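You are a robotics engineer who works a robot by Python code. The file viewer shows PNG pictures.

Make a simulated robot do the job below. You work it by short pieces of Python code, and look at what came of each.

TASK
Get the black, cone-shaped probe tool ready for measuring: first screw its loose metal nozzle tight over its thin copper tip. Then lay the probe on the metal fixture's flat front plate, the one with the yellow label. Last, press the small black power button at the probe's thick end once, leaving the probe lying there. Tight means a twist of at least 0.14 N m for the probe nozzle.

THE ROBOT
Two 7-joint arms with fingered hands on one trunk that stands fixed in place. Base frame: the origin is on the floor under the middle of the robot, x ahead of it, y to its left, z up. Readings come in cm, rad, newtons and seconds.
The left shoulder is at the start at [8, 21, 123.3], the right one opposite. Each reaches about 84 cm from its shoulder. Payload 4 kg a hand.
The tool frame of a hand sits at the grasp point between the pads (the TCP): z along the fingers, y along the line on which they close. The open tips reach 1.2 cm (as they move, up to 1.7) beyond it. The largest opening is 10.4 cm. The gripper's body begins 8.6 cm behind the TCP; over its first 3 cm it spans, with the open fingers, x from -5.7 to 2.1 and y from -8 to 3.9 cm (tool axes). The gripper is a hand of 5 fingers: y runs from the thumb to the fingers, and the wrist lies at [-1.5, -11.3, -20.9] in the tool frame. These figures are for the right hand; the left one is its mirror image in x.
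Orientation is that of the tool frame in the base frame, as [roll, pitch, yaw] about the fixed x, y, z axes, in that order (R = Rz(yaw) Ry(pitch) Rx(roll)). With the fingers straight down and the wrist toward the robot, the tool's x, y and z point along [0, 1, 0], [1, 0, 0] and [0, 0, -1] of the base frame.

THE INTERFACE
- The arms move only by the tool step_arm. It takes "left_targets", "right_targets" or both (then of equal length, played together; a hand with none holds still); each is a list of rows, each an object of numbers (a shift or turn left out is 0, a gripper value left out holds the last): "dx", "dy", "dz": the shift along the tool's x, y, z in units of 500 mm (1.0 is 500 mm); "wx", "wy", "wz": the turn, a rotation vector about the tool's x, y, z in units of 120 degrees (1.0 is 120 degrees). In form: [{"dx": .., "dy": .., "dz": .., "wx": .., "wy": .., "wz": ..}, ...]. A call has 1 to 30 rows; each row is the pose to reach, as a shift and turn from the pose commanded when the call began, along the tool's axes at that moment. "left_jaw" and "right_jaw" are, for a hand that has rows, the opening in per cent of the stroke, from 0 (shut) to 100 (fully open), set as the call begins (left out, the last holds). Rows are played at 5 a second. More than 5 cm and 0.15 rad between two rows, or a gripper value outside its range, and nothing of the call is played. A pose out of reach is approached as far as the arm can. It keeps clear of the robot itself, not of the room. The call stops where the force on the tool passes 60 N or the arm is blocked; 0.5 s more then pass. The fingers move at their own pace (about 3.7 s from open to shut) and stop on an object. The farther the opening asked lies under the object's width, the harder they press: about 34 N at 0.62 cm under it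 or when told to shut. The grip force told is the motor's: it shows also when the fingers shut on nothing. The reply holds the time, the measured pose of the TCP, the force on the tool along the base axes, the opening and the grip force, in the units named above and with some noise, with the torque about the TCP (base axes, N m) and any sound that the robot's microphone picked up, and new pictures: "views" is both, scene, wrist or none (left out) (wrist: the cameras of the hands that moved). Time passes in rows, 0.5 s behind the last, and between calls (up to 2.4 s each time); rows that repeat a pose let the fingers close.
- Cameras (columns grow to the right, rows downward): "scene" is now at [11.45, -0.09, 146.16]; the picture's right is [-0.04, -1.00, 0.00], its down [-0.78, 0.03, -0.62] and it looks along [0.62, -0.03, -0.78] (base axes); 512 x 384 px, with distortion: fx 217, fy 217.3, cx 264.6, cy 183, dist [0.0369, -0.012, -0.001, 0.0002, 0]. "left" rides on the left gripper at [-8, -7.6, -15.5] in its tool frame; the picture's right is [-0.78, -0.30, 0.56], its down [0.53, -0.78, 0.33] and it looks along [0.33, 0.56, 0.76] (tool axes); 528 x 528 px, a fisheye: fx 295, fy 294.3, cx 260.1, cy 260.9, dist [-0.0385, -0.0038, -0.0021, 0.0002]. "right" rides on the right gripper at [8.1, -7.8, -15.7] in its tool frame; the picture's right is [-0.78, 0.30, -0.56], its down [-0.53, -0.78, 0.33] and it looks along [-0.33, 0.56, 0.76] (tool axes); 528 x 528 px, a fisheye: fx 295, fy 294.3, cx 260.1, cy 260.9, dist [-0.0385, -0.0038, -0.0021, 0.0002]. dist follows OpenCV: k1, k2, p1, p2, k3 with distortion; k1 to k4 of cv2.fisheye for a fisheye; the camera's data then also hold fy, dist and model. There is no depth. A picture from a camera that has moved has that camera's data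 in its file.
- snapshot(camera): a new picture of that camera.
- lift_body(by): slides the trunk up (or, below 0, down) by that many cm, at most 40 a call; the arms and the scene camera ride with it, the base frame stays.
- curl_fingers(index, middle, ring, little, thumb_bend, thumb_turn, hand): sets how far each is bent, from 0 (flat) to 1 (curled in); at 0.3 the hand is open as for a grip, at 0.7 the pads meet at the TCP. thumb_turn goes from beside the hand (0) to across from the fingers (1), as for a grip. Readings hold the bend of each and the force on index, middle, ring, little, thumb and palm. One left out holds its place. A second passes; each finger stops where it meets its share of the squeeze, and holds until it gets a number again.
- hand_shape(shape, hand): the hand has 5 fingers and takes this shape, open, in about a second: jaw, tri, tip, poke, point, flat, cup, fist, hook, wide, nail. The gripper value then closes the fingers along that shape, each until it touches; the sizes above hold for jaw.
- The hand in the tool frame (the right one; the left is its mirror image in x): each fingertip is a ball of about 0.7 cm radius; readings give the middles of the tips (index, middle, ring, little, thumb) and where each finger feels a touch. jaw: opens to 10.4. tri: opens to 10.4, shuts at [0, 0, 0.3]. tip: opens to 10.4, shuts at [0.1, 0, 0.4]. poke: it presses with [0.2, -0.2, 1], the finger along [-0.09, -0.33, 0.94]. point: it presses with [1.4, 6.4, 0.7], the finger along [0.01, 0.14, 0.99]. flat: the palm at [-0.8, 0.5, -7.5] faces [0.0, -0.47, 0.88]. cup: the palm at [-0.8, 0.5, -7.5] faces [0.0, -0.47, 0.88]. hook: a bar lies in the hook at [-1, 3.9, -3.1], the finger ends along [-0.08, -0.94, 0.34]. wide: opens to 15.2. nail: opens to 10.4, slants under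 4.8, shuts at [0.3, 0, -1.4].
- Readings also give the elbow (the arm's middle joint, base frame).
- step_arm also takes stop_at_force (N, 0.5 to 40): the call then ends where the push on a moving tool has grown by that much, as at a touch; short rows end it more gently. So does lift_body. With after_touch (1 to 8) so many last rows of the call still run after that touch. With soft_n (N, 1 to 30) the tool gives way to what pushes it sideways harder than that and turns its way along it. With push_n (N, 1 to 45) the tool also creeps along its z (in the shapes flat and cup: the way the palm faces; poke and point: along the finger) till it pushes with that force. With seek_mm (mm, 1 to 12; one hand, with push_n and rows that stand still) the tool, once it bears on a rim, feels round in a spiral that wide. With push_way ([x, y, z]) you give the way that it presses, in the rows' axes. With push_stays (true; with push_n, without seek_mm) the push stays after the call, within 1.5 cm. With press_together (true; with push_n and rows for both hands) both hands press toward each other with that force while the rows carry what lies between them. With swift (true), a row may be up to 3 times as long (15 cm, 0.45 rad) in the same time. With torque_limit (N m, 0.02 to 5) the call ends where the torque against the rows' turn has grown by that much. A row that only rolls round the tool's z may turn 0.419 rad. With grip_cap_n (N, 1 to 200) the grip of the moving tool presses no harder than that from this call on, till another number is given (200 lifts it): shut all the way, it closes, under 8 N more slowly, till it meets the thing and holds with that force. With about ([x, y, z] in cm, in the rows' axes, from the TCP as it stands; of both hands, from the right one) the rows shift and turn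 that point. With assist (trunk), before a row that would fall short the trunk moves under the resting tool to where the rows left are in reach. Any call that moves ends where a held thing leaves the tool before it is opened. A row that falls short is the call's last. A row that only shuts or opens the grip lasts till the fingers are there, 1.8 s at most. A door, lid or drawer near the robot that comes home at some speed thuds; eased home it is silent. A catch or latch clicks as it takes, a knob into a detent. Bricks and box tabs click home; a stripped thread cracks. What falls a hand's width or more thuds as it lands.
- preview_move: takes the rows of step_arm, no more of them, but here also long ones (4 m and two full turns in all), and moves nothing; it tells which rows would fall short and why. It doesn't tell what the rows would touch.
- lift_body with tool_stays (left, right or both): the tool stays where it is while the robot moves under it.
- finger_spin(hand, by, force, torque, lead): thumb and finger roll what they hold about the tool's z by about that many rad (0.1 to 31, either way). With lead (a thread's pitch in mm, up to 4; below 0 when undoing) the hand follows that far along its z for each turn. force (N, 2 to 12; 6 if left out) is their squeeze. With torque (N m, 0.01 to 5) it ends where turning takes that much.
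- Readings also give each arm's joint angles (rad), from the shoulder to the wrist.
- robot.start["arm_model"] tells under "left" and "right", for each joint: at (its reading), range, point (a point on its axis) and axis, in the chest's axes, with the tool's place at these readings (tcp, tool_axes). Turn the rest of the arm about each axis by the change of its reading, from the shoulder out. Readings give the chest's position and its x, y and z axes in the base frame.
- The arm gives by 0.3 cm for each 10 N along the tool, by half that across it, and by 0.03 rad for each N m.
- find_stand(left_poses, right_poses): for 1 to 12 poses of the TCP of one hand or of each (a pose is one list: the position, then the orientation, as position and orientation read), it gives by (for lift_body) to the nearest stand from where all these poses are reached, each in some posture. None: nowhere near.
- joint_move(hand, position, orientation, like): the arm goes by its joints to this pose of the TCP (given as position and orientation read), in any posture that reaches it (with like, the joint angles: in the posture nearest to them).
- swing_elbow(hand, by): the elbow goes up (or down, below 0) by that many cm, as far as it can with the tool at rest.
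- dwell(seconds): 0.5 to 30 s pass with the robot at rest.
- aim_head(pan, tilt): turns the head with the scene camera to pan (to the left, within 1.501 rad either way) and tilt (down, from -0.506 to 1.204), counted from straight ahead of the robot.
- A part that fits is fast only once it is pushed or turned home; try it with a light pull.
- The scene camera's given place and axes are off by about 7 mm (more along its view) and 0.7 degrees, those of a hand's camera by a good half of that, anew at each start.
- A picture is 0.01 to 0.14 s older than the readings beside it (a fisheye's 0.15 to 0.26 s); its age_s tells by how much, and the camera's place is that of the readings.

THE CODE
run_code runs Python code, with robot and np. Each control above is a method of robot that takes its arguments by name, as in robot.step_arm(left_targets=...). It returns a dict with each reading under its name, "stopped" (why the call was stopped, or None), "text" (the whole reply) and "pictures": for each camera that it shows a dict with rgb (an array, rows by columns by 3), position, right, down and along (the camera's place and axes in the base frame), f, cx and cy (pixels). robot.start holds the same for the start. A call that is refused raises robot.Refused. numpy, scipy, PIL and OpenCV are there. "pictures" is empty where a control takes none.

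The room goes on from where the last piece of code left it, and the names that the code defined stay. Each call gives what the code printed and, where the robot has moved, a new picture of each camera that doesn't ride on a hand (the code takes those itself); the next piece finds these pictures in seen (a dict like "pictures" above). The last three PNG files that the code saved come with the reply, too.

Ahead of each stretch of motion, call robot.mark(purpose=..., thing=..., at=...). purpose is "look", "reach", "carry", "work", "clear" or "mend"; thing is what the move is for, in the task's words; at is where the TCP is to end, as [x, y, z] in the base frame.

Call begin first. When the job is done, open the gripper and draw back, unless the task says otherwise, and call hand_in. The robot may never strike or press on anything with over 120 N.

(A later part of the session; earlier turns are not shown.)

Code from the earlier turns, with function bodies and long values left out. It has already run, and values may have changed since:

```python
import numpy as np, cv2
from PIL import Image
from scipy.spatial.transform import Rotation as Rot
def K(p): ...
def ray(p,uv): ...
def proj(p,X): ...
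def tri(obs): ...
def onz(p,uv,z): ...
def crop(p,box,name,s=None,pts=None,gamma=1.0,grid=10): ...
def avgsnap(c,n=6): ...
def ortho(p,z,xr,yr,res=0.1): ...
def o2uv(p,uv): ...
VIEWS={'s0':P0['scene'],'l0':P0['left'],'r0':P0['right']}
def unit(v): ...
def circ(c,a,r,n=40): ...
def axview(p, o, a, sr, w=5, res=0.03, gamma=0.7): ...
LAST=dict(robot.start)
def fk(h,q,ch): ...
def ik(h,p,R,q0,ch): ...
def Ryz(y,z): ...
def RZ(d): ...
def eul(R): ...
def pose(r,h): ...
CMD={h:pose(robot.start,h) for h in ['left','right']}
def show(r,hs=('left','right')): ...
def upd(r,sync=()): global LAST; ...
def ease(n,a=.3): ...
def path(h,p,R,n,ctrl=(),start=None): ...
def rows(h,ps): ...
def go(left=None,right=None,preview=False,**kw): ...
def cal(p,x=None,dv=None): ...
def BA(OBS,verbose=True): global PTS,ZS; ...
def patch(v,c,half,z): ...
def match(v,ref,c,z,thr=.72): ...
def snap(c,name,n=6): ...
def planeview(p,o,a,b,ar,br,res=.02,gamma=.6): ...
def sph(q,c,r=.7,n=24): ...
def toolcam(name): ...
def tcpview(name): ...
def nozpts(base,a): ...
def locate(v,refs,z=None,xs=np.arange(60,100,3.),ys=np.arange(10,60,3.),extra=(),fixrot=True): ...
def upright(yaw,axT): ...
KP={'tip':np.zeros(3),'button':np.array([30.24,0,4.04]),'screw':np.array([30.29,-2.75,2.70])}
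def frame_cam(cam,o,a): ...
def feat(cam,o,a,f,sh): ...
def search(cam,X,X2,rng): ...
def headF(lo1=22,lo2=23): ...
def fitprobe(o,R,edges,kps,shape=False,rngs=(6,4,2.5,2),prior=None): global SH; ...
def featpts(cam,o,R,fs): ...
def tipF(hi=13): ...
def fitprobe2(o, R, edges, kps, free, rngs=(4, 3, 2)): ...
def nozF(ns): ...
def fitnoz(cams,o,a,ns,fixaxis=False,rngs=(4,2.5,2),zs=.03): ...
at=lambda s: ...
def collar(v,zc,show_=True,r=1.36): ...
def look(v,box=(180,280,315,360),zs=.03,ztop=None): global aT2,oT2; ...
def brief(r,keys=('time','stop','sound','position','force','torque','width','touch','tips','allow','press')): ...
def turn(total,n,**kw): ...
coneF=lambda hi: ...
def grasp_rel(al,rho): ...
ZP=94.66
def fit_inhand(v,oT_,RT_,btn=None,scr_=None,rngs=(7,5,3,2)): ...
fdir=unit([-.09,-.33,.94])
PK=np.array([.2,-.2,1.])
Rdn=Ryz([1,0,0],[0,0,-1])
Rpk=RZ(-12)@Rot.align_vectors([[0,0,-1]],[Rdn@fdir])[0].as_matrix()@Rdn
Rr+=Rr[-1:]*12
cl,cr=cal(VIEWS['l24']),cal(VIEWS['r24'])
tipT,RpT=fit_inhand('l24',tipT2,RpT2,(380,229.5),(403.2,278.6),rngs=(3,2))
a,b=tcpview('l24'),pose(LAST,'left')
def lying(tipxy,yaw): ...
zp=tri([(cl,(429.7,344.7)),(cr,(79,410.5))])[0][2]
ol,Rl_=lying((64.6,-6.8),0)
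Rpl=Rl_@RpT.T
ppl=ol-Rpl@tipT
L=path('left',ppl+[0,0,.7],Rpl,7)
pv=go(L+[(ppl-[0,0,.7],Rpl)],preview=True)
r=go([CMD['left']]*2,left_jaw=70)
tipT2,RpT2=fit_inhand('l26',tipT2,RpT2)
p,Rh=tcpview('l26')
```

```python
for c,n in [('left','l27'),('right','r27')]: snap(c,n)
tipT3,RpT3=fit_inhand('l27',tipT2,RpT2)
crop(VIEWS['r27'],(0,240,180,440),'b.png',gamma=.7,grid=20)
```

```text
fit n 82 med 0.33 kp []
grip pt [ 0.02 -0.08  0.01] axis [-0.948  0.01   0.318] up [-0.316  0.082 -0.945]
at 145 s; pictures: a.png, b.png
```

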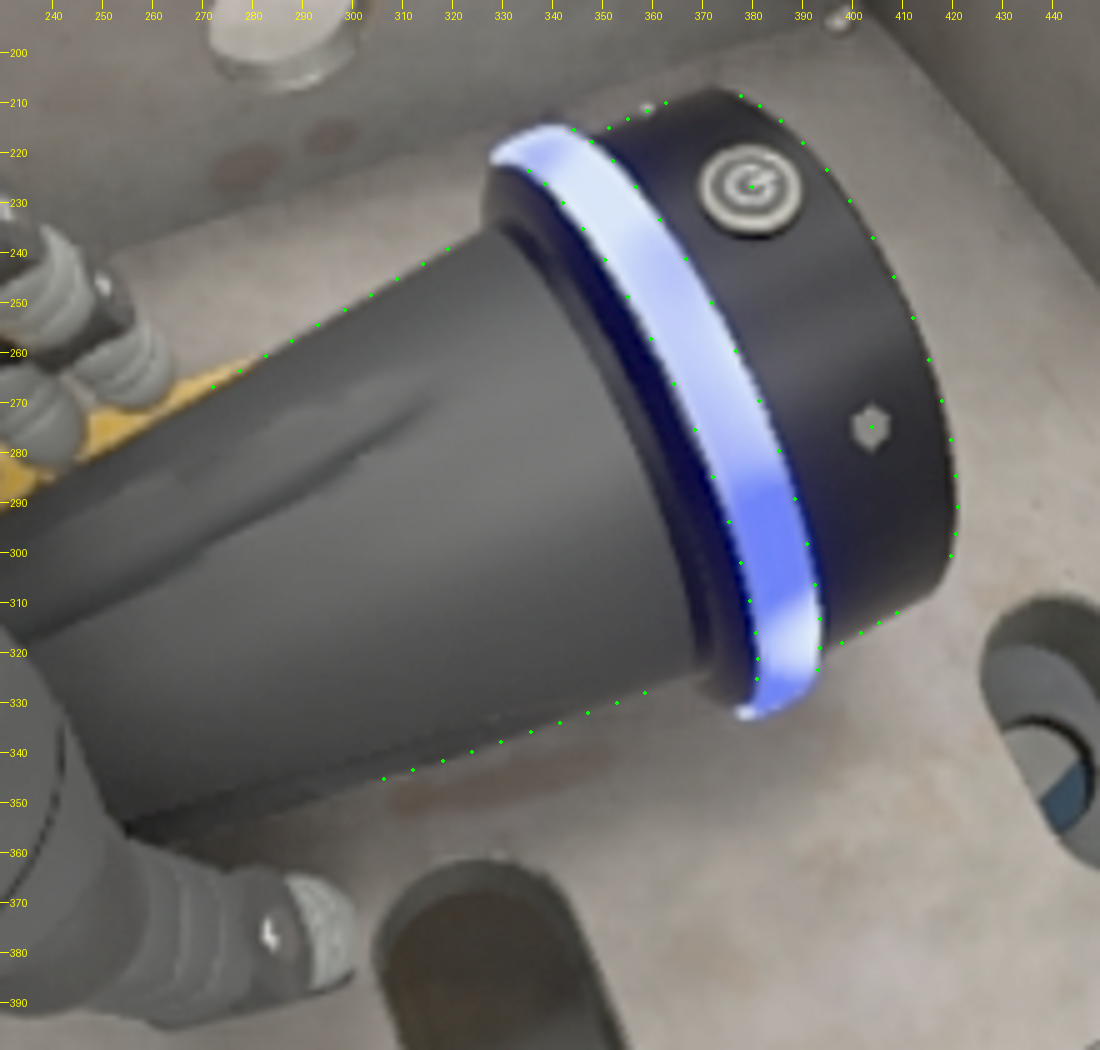

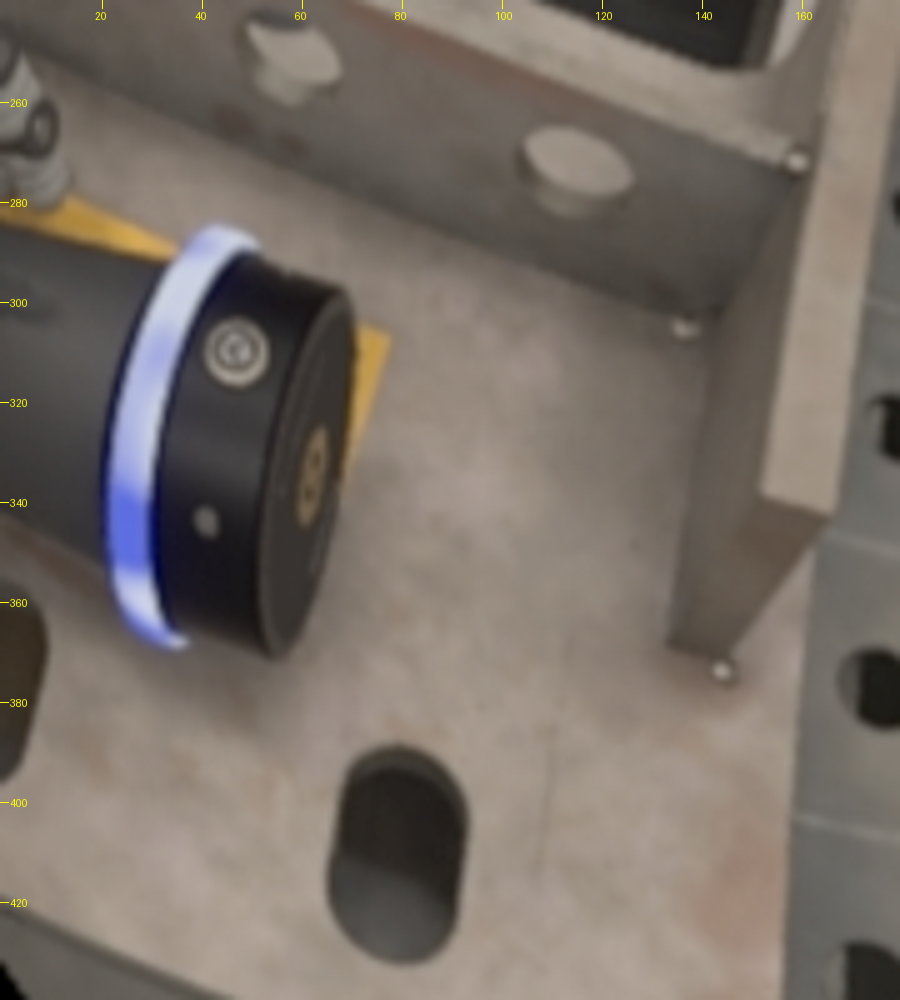

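```python
btn,e=tri([(cal(VIEWS['l27']),(379.8,226.5)),(cal(VIEWS['r27']),(47.0,309.7)),(cal(VIEWS['l25']),(379.8,226.3)),(cal(VIEWS['r25']),(47.3,310))]);print(btn,e)
a,b=tcpview('l27'),pose(LAST,'left');CMD['left']=((a[0]+b[0])/2,b[1])
CMD['right']=(np.mean([tcpview(v)[0] for v in ['r24','r25','r27']]+[pose(LAST,'right')[0]]*2,0),pose(LAST,'right')[1]);print(CMD['right'][0])
ppk=btn-Rpk@PK
robot.mark(purpose='reach',thing='power button (the left hand draws back meanwhile)',at=[float(v) for v in ppk])
r=upd(robot.hand_shape(shape='poke',hand='right'));print(r['right_fingertips'],r['right_bend'])
p,Rh=CMD['left']
L=path('left',[58,-6,112],Rh,13,ctrl=[p+[-.3,1,9],[62,-20,111]]);L+=L[-1:]*3
Rr=[CMD['right']]*5+path('right',ppk+[0,0,1.5],Rpk,11,ctrl=[ppk+[0,-1,10]])
pv=go(L,Rr,preview=True);print(pv);assert 'every row' in pv
r=go(L,Rr,left_jaw=100);brief(r)
for c,n in [('scene','s28'),('left','l28'),('right','r28')]: snap(c,n,10)
p,Rh=pose(r,'right');ft=p+Rh@np.array(r['right_fingertips'][0])
for v,n,w in [('r28','a',60),('l28','b',40),('s28','c',70)]:
    c=cal(VIEWS[v]);u=proj(c,btn)[0].astype(int);crop(VIEWS[v],(u[0]-w,u[1]-w,u[0]+w,u[1]+w),n+'.png',gamma=.65,pts=proj(c,np.vstack([[btn],sph(c,ft,n=12)])))
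```

```text
[ 64.79268156 -36.36240089 103.14138715] [0.08, 0.03, 0.08, 0.03]
[ 63.61542587 -51.00343491 113.6942188 ]
[[0.06, 0.67, 0.49], [-0.95, -0.32, -4.4], [-2.56, -0.8, -4.91], [-3.89, -0.89, -5.62], [1.0, -0.02, -3.92]] [0.66, 0.91, 0.92, 0.93, 1.0, 0.96]
every row is in reach
left fingertips at the last pose, as now bent (base frame): [[62.4, -6.6, 111.9], [62.5, -5.0, 111.1], [62.5, -3.5, 110.8], [62.5, -1.5, 111.3], [53.6, -6.2, 111.0]]
right fingertips at the last pose, as now bent (base frame): [[65.3, -36.7, 105.4], [62.6, -37.5, 109.6], [61.7, -39.0, 109.8], [61.1, -40.4, 110.3], [63.3, -35.7, 109.4]]
left err [ 0.06 -0.02 -0.6 ] [ 0. -0.  0.]
right err [-0.15 -0.01  0.2 ] [0.001 0.001 0.002]
time_s: 151.1
left_position: [58.06, -6.02, 111.4]
left_orientation: [3.054, 0.434, 1.552]
left_contact_force: [-1.5, 0.2, 0.1]
left_wrist_torque: [-0.01, 0.0, 0.03]
left_width: 10.15
left_gripper_force: 0.0
left_finger forces: [0.1, 0.1, 0.0, 0.1, 0.1, 0.1]
left_fingertips: [[-0.56, 5.91, 0.28], [1.11, 5.99, 0.44], [2.87, 5.96, 0.05], [4.31, 5.46, -1.65], [0.04, -5.85, 0.2]]
right_position: [64.45, -36.63, 105.83]
right_orientation: [2.805, -0.091, 1.379]
right_contact_force: [1.0, 0.1, 0.3]
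right_wrist_torque: [-0.01, 0.02, -0.02]
right_width: 0.0
right_gripper_force: 0.1
right_finger forces: [0.1, 0.0, 0.0, 0.1, 0.0, 0.0]
right_fingertips: [[0.26, -0.05, 0.32], [-0.9, -0.39, -4.73], [-2.46, -0.83, -5.54], [-3.76, -0.93, -6.17], [0.64, -0.29, -4.17]]
left joints allow a turn about the tool's z of: [2.443, -1.92]
right joints allow a turn about the tool's z of: [2.443, -2.094]
at 151 s; pictures: scene, a.png, b.png, c.png
```

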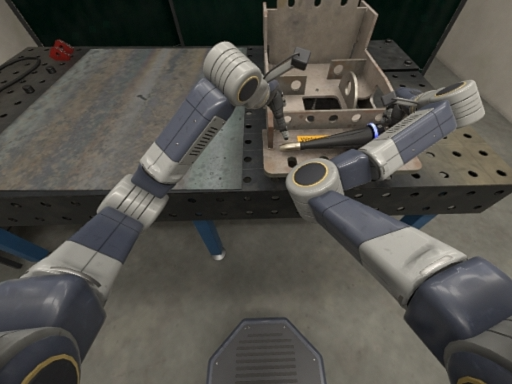

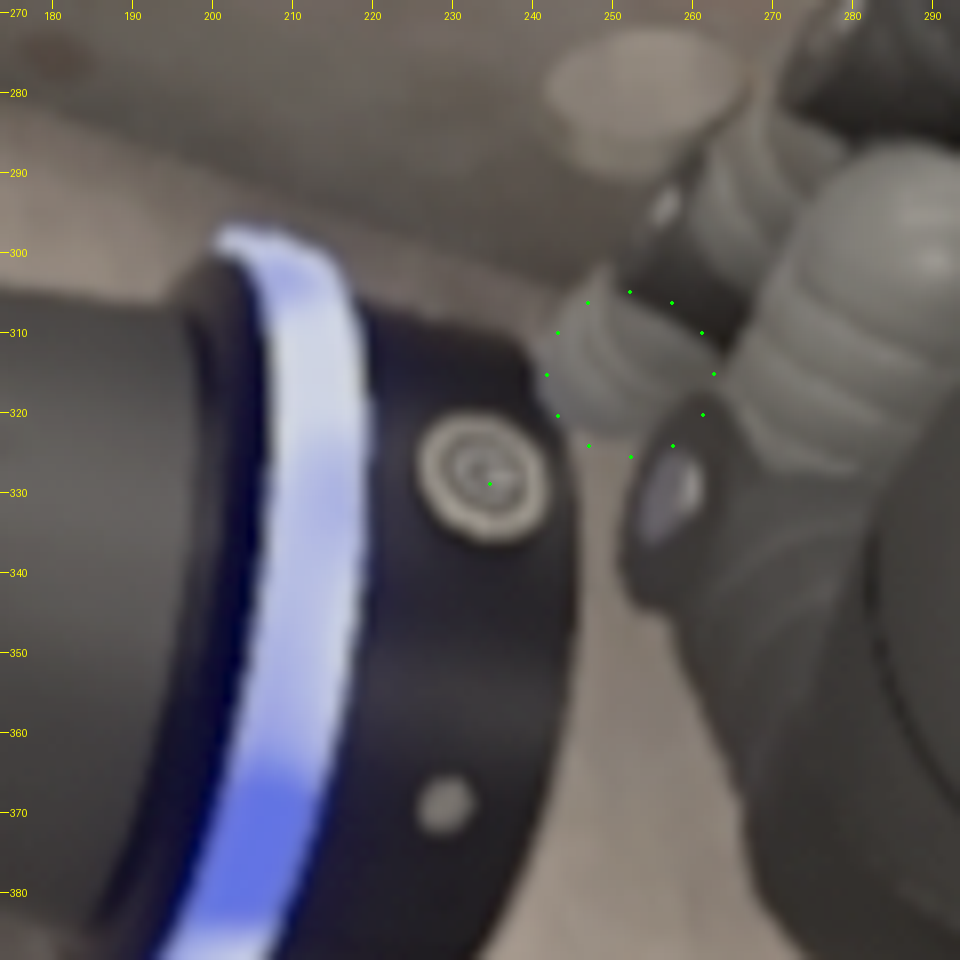

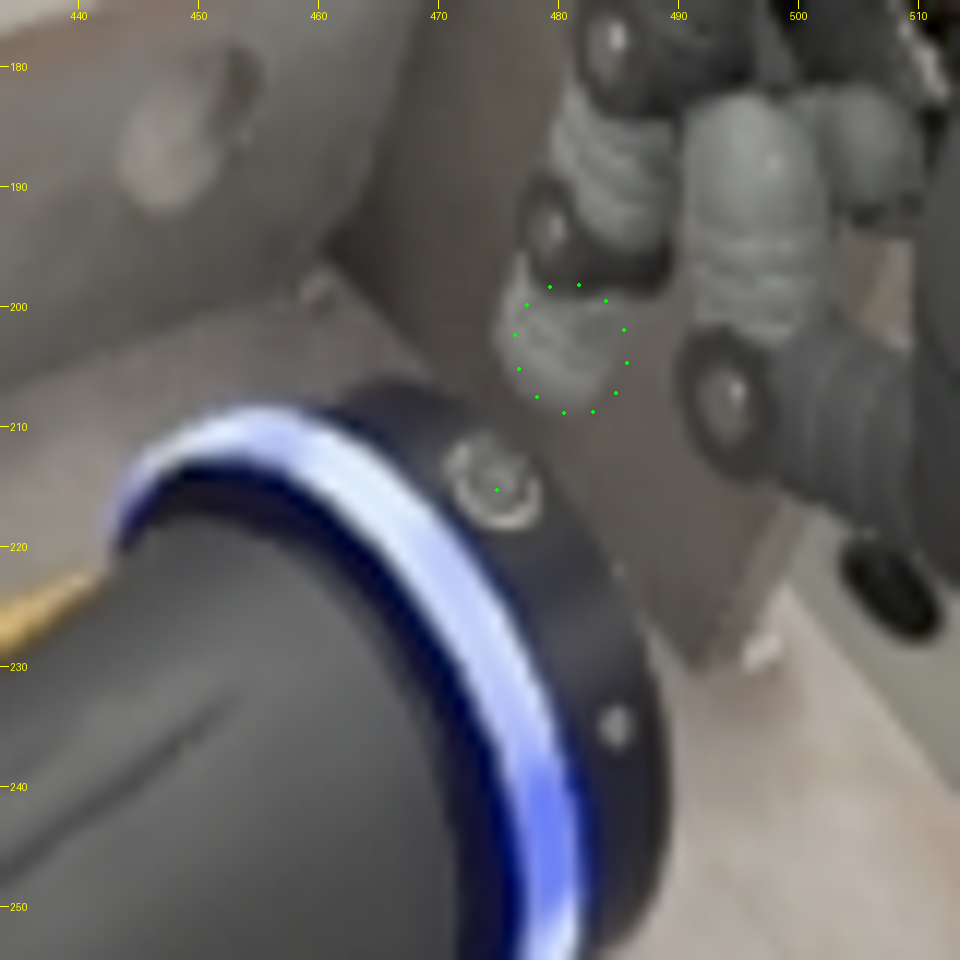

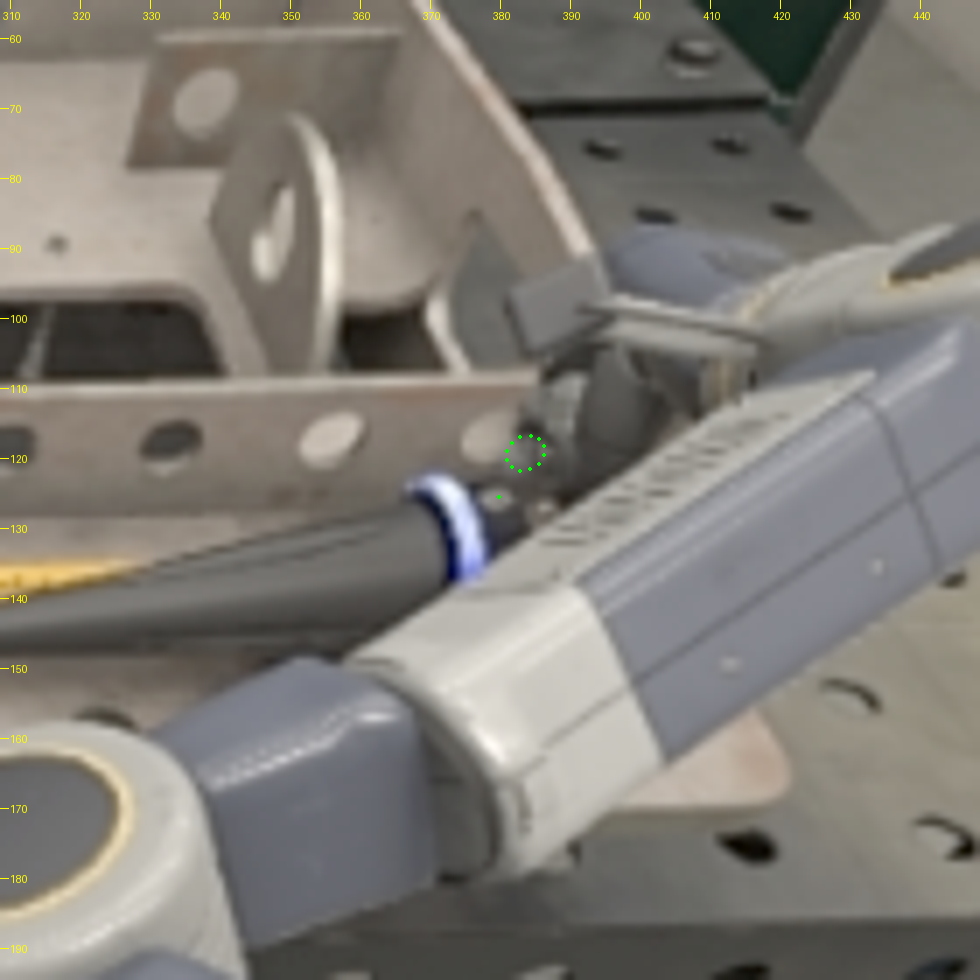

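```python
cl,cr=cal(VIEWS['l28']),cal(VIEWS['r28'])
Q={n:tri([(cl,a),(cr,b)]) for n,a,b in [('btn',(474.8,214.2),(234.2,327.7)),('bezel',(474.5,214.5),(233.9,328.1)),('finger',(480,202.9),(250.8,313.3)),('thumbIP',(494,208),(257,331))]}
for n in Q: print(n,Q[n][0].round(2),Q[n][1],(Q[n][0]-Q['btn'][0]).round(2))
print(btn,ft,tcpview('r28')[0],CMD['right'][0])
```

```text
btn [ 64.76 -36.2  103.38] [0.04, 0.04] [0. 0. 0.]
bezel [ 64.82 -36.25 103.26] [0.04, 0.04] [ 0.05 -0.05 -0.13]
finger [ 64.71 -36.26 105.54] [0.01, 0.01] [-0.06 -0.05  2.16]
thumbIP [ 61.92 -35.26 107.54] [0.04, 0.04] [-2.84  0.94  4.15]
[ 64.79268156 -36.36240089 103.14138715] [ 64.56229556 -36.3585558  105.53638843] [ 64.45779799 -36.4368676  105.791464  ] [ 64.59688473 -36.61950968 105.62909088]
at 151 s; pictures: none, as the robot has not moved
```

```python
p,Rh=CMD['right'];p=p+[.07,.11,0]
ds=[.3,.7,1.05]+list(np.arange(1.25,2.75,.13))
ds+=[ds[-1]-x for x in (.4,1.2,2.4)]
robot.mark(purpose='work',thing='press the small black power button once',at=[float(v) for v in p-[0,0,1.8]])
r=go(right=[(p-[0,0,d],Rh) for d in ds],stop_at_force=8.5,after_touch=3);brief(r)
for c,n in [('scene','s29'),('left','l29'),('right','r29')]: snap(c,n,10)
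for v,n,w in [('r29','a',60),('l29','b',40),('s29','c',70)]:
    c=cal(VIEWS[v]);u=proj(c,btn)[0].astype(int);crop(VIEWS[v],(u[0]-w,u[1]-w,u[0]+w,u[1]+w),n+'.png',gamma=.65,pts=proj(c,[Q['btn'][0]]))
```

```text
right err [-0.13 -0.01  1.14] [-0.001 -0.004 -0.   ]
time_s: 155.2
left_position: [58.01, -6.02, 111.67]
left_orientation: [3.054, 0.434, 1.552]
left_contact_force: [0.0, 0.8, 0.5]
left_wrist_torque: [-0.01, -0.01, 0.01]
left_width: 10.15
left_gripper_force: 0.0
left_finger forces: [0.0, 0.0, 0.1, 0.1, 0.0, 0.1]
left_fingertips: [[-0.56, 5.91, 0.28], [1.11, 5.99, 0.44], [2.87, 5.96, 0.05], [4.31, 5.46, -1.65], [0.04, -5.85, 0.2]]
right_position: [64.54, -36.52, 106.49]
right_orientation: [2.8, -0.09, 1.377]
right_contact_force: [-0.4, 0.2, 0.2]
right_wrist_torque: [0.05, -0.01, -0.04]
right_width: 0.0
right_gripper_force: 0.1
right_finger forces: [0.0, 0.1, 0.0, 0.0, 0.0, 0.1]
right_fingertips: [[0.23, -0.01, 0.28], [-0.9, -0.39, -4.73], [-2.46, -0.83, -5.54], [-3.76, -0.93, -6.17], [0.64, -0.29, -4.17]]
right joints allow a turn about the tool's z of: [2.443, -2.094]
a touch in row 13; it went on from row 16
heard: click
at 155 s; pictures: scene, a.png, b.png, c.png
```

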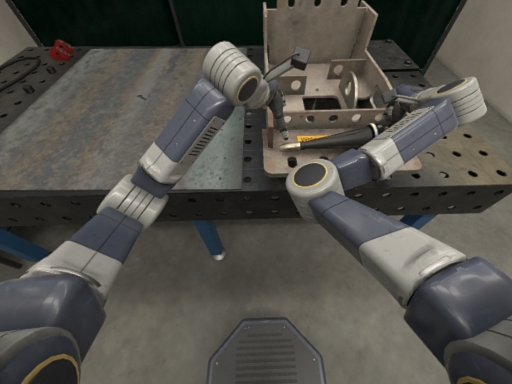

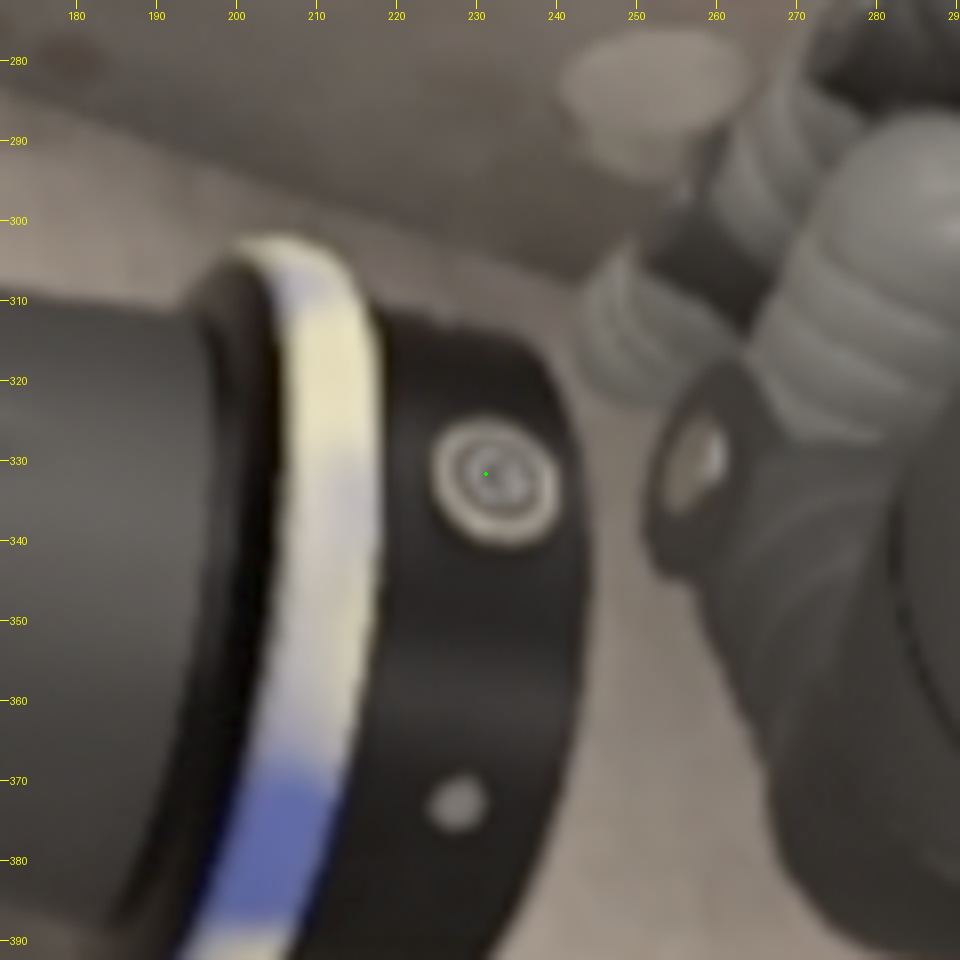

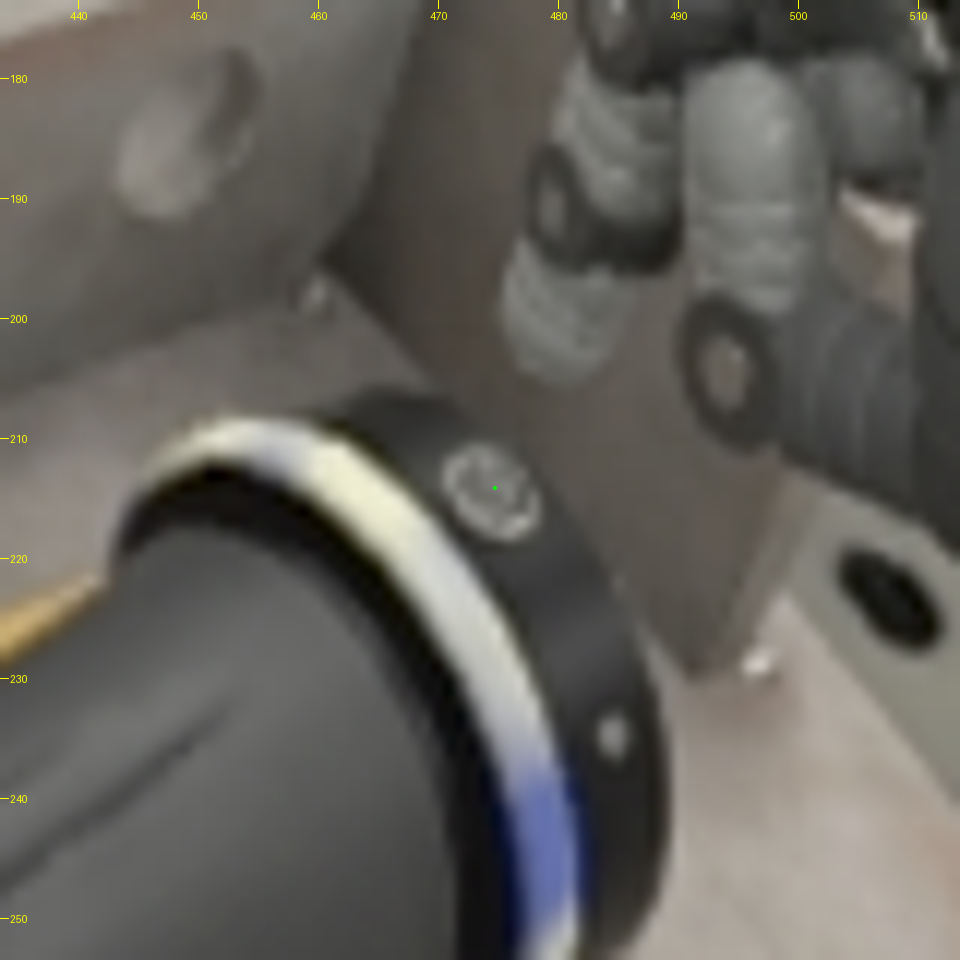

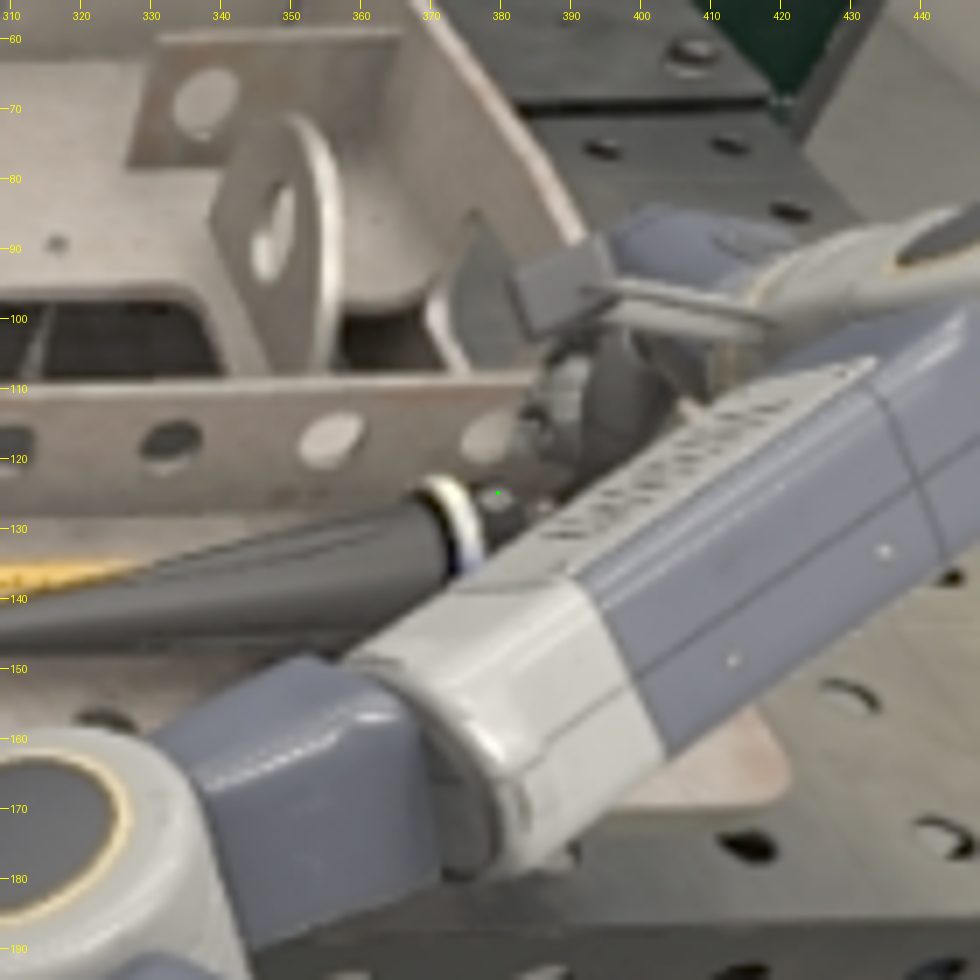

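```python
CMD['right']=pose(LAST,'right');p,Rh=CMD['right']
Rr=path('right',[57,-50,119],Rh,10,ctrl=[p+[0,0,10]])
L=path('left',[55,14,117],None,10)
pv=go(L,Rr,preview=True);print(pv);assert 'every row' in pv
robot.mark(purpose='clear',thing='probe and its power button',at=[57,-50,119])
r=go(L,Rr,right_jaw=100);brief(r)
snap('scene','s30',10)
crop(VIEWS['s30'],(250,90,440,195),'a.png',gamma=.8,s=6,pts=proj(cal(VIEWS['s30']),[Q['btn'][0]]))
snap('right','r30');snap('left','l30')
Image.fromarray(np.hstack([VIEWS[v]['rgb'] for v in ['l30','r30']])).save('b.png')
```

```text
every row is in reach
left fingertips at the last pose, as now bent (base frame): [[61.0, 13.4, 117.0], [61.0, 14.9, 116.2], [61.1, 16.6, 115.7], [60.4, 18.7, 116.7], [49.2, 13.8, 115.9]]
right fingertips at the last pose, as now bent (base frame): [[57.3, -49.8, 118.7], [55.0, -50.9, 123.1], [54.1, -52.4, 123.6], [53.5, -53.6, 124.1], [55.6, -49.5, 122.7]]
left err [-0.15 -0.01 -0.45] [ 0. -0.  0.]
right err [ 0.18 -0.01 -0.34] [0.    0.    0.001]
time_s: 157.7
left_position: [54.85, 13.99, 116.55]
left_orientation: [3.054, 0.434, 1.552]
left_contact_force: [0.3, 0.0, -0.5]
left_wrist_torque: [-0.02, 0.03, 0.0]
left_width: 10.15
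left_gripper_force: 0.0
left_finger forces: [0.0, 0.0, 0.1, 0.1, 0.0, 0.1]
left_fingertips: [[-0.56, 5.91, 0.28], [1.11, 5.99, 0.44], [2.87, 5.96, 0.05], [4.31, 5.46, -1.65], [0.04, -5.85, 0.2]]
right_position: [57.18, -50.01, 118.66]
right_orientation: [2.8, -0.09, 1.378]
right_contact_force: [0.5, -0.1, 0.1]
right_wrist_torque: [0.03, -0.02, -0.02]
right_width: 0.0
right_gripper_force: 0.0
right_finger forces: [0.0, 0.0, 0.0, 0.0, 0.0, 0.1]
right_fingertips: [[0.12, 0.18, 0.33], [-0.9, -0.39, -4.73], [-2.46, -0.83, -5.54], [-3.76, -0.93, -6.17], [0.64, -0.29, -4.17]]
left joints allow a turn about the tool's z of: [2.269, -1.92]
right joints allow a turn about the tool's z of: [2.443, -1.571]
at 158 s; pictures: scene, a.png, b.png
```

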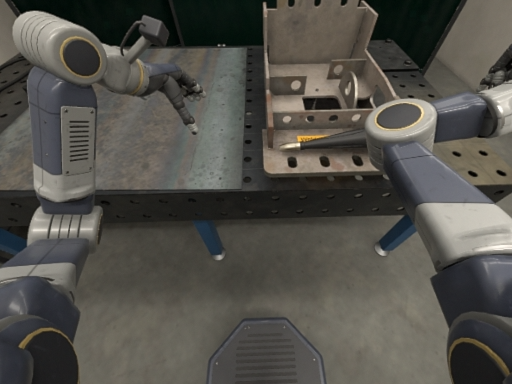

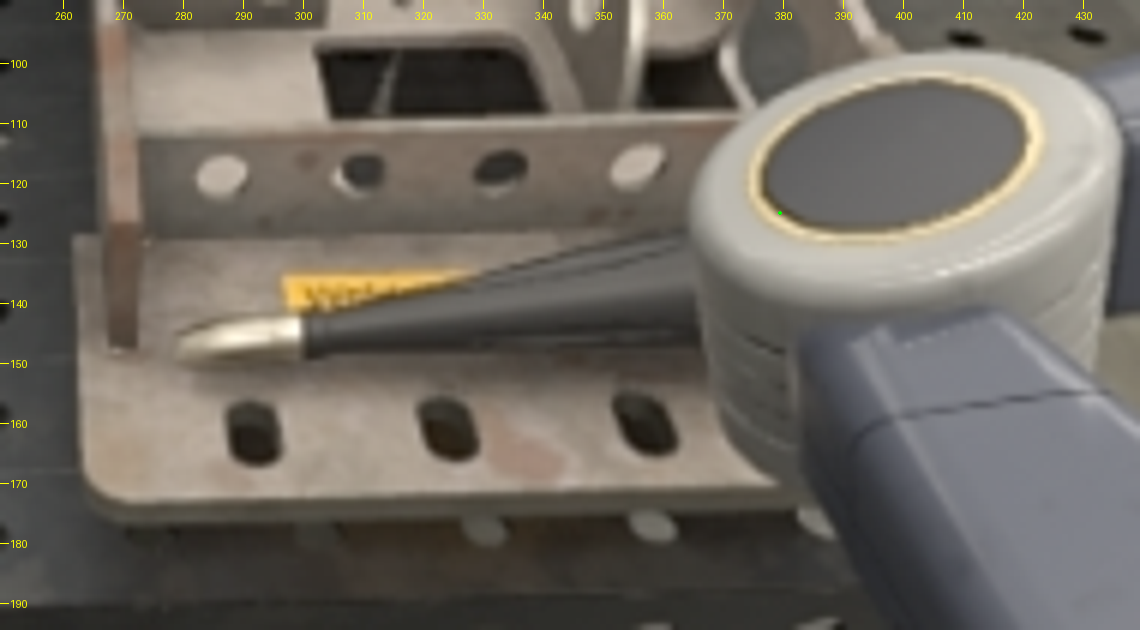

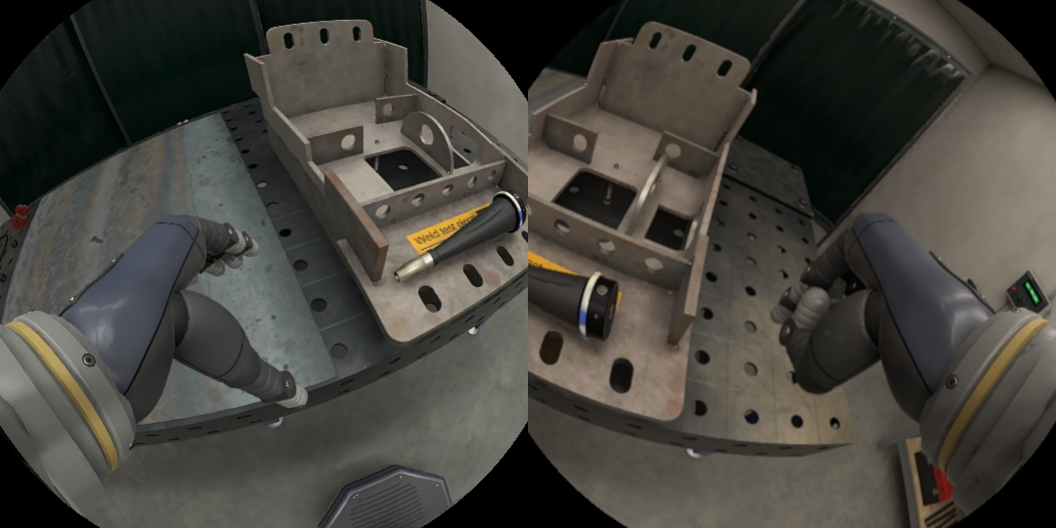

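```python
r=upd(robot.hand_shape(shape='jaw',hand='right'));show(r)
snap('right','r31');c=cal(VIEWS['r31']);u=proj(c,btn)[0].astype(int)
crop(VIEWS['r31'],(u[0]-70,u[1]-60,u[0]+70,u[1]+80),'a.png',gamma=.7,pts=proj(c,[Q['btn'][0]]))
```

```text
t 158.6 stopped None
left [54.87, 13.98, 116.55] [3.054, 0.434, 1.552] F [0.4, -0.8, 0.4] T [0.0, 0.0, -0.01] w 10.15 g 0.0 ff [0.0, 0.0, 0.1, 0.0, 0.0, 0.0] q [0.527, 1.114, -0.555, 1.751, 0.855, -1.724, 0.721] elb [29.9, 35.24, 108.66]
right [57.2, -49.98, 118.63] [2.8, -0.09, 1.377] F [0.5, -0.3, 0.0] T [0.01, -0.02, -0.05] w 9.46 g 0.0 ff [0.1, 0.1, 0.0, 0.0, 0.1, 0.1] q [0.101, 1.552, 1.127, 1.393, -0.513, -1.62, -0.974] elb [38.02, -22.14, 121.58]
at 159 s; pictures: scene, a.png
```

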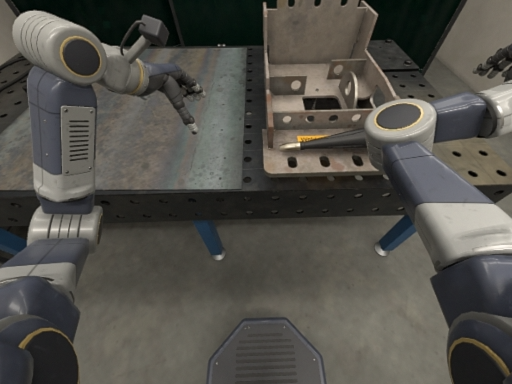

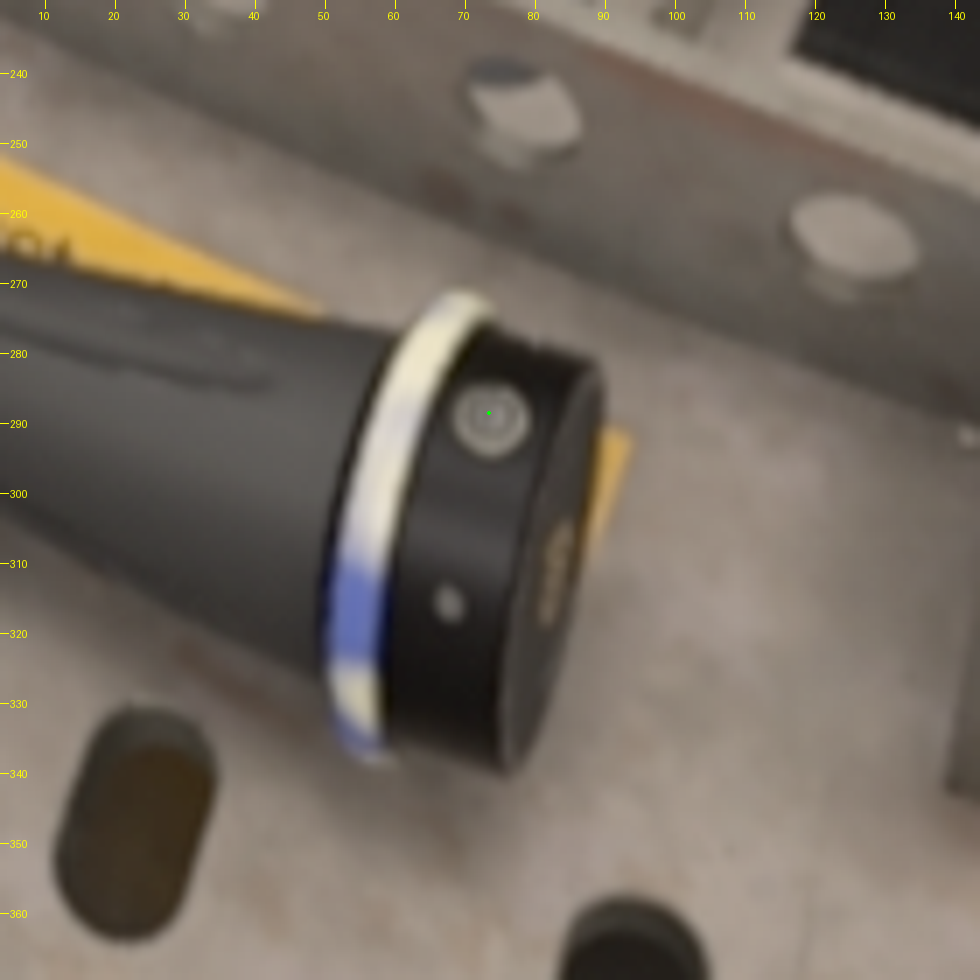

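Request:
hand_in()

```text
Handed in.
```

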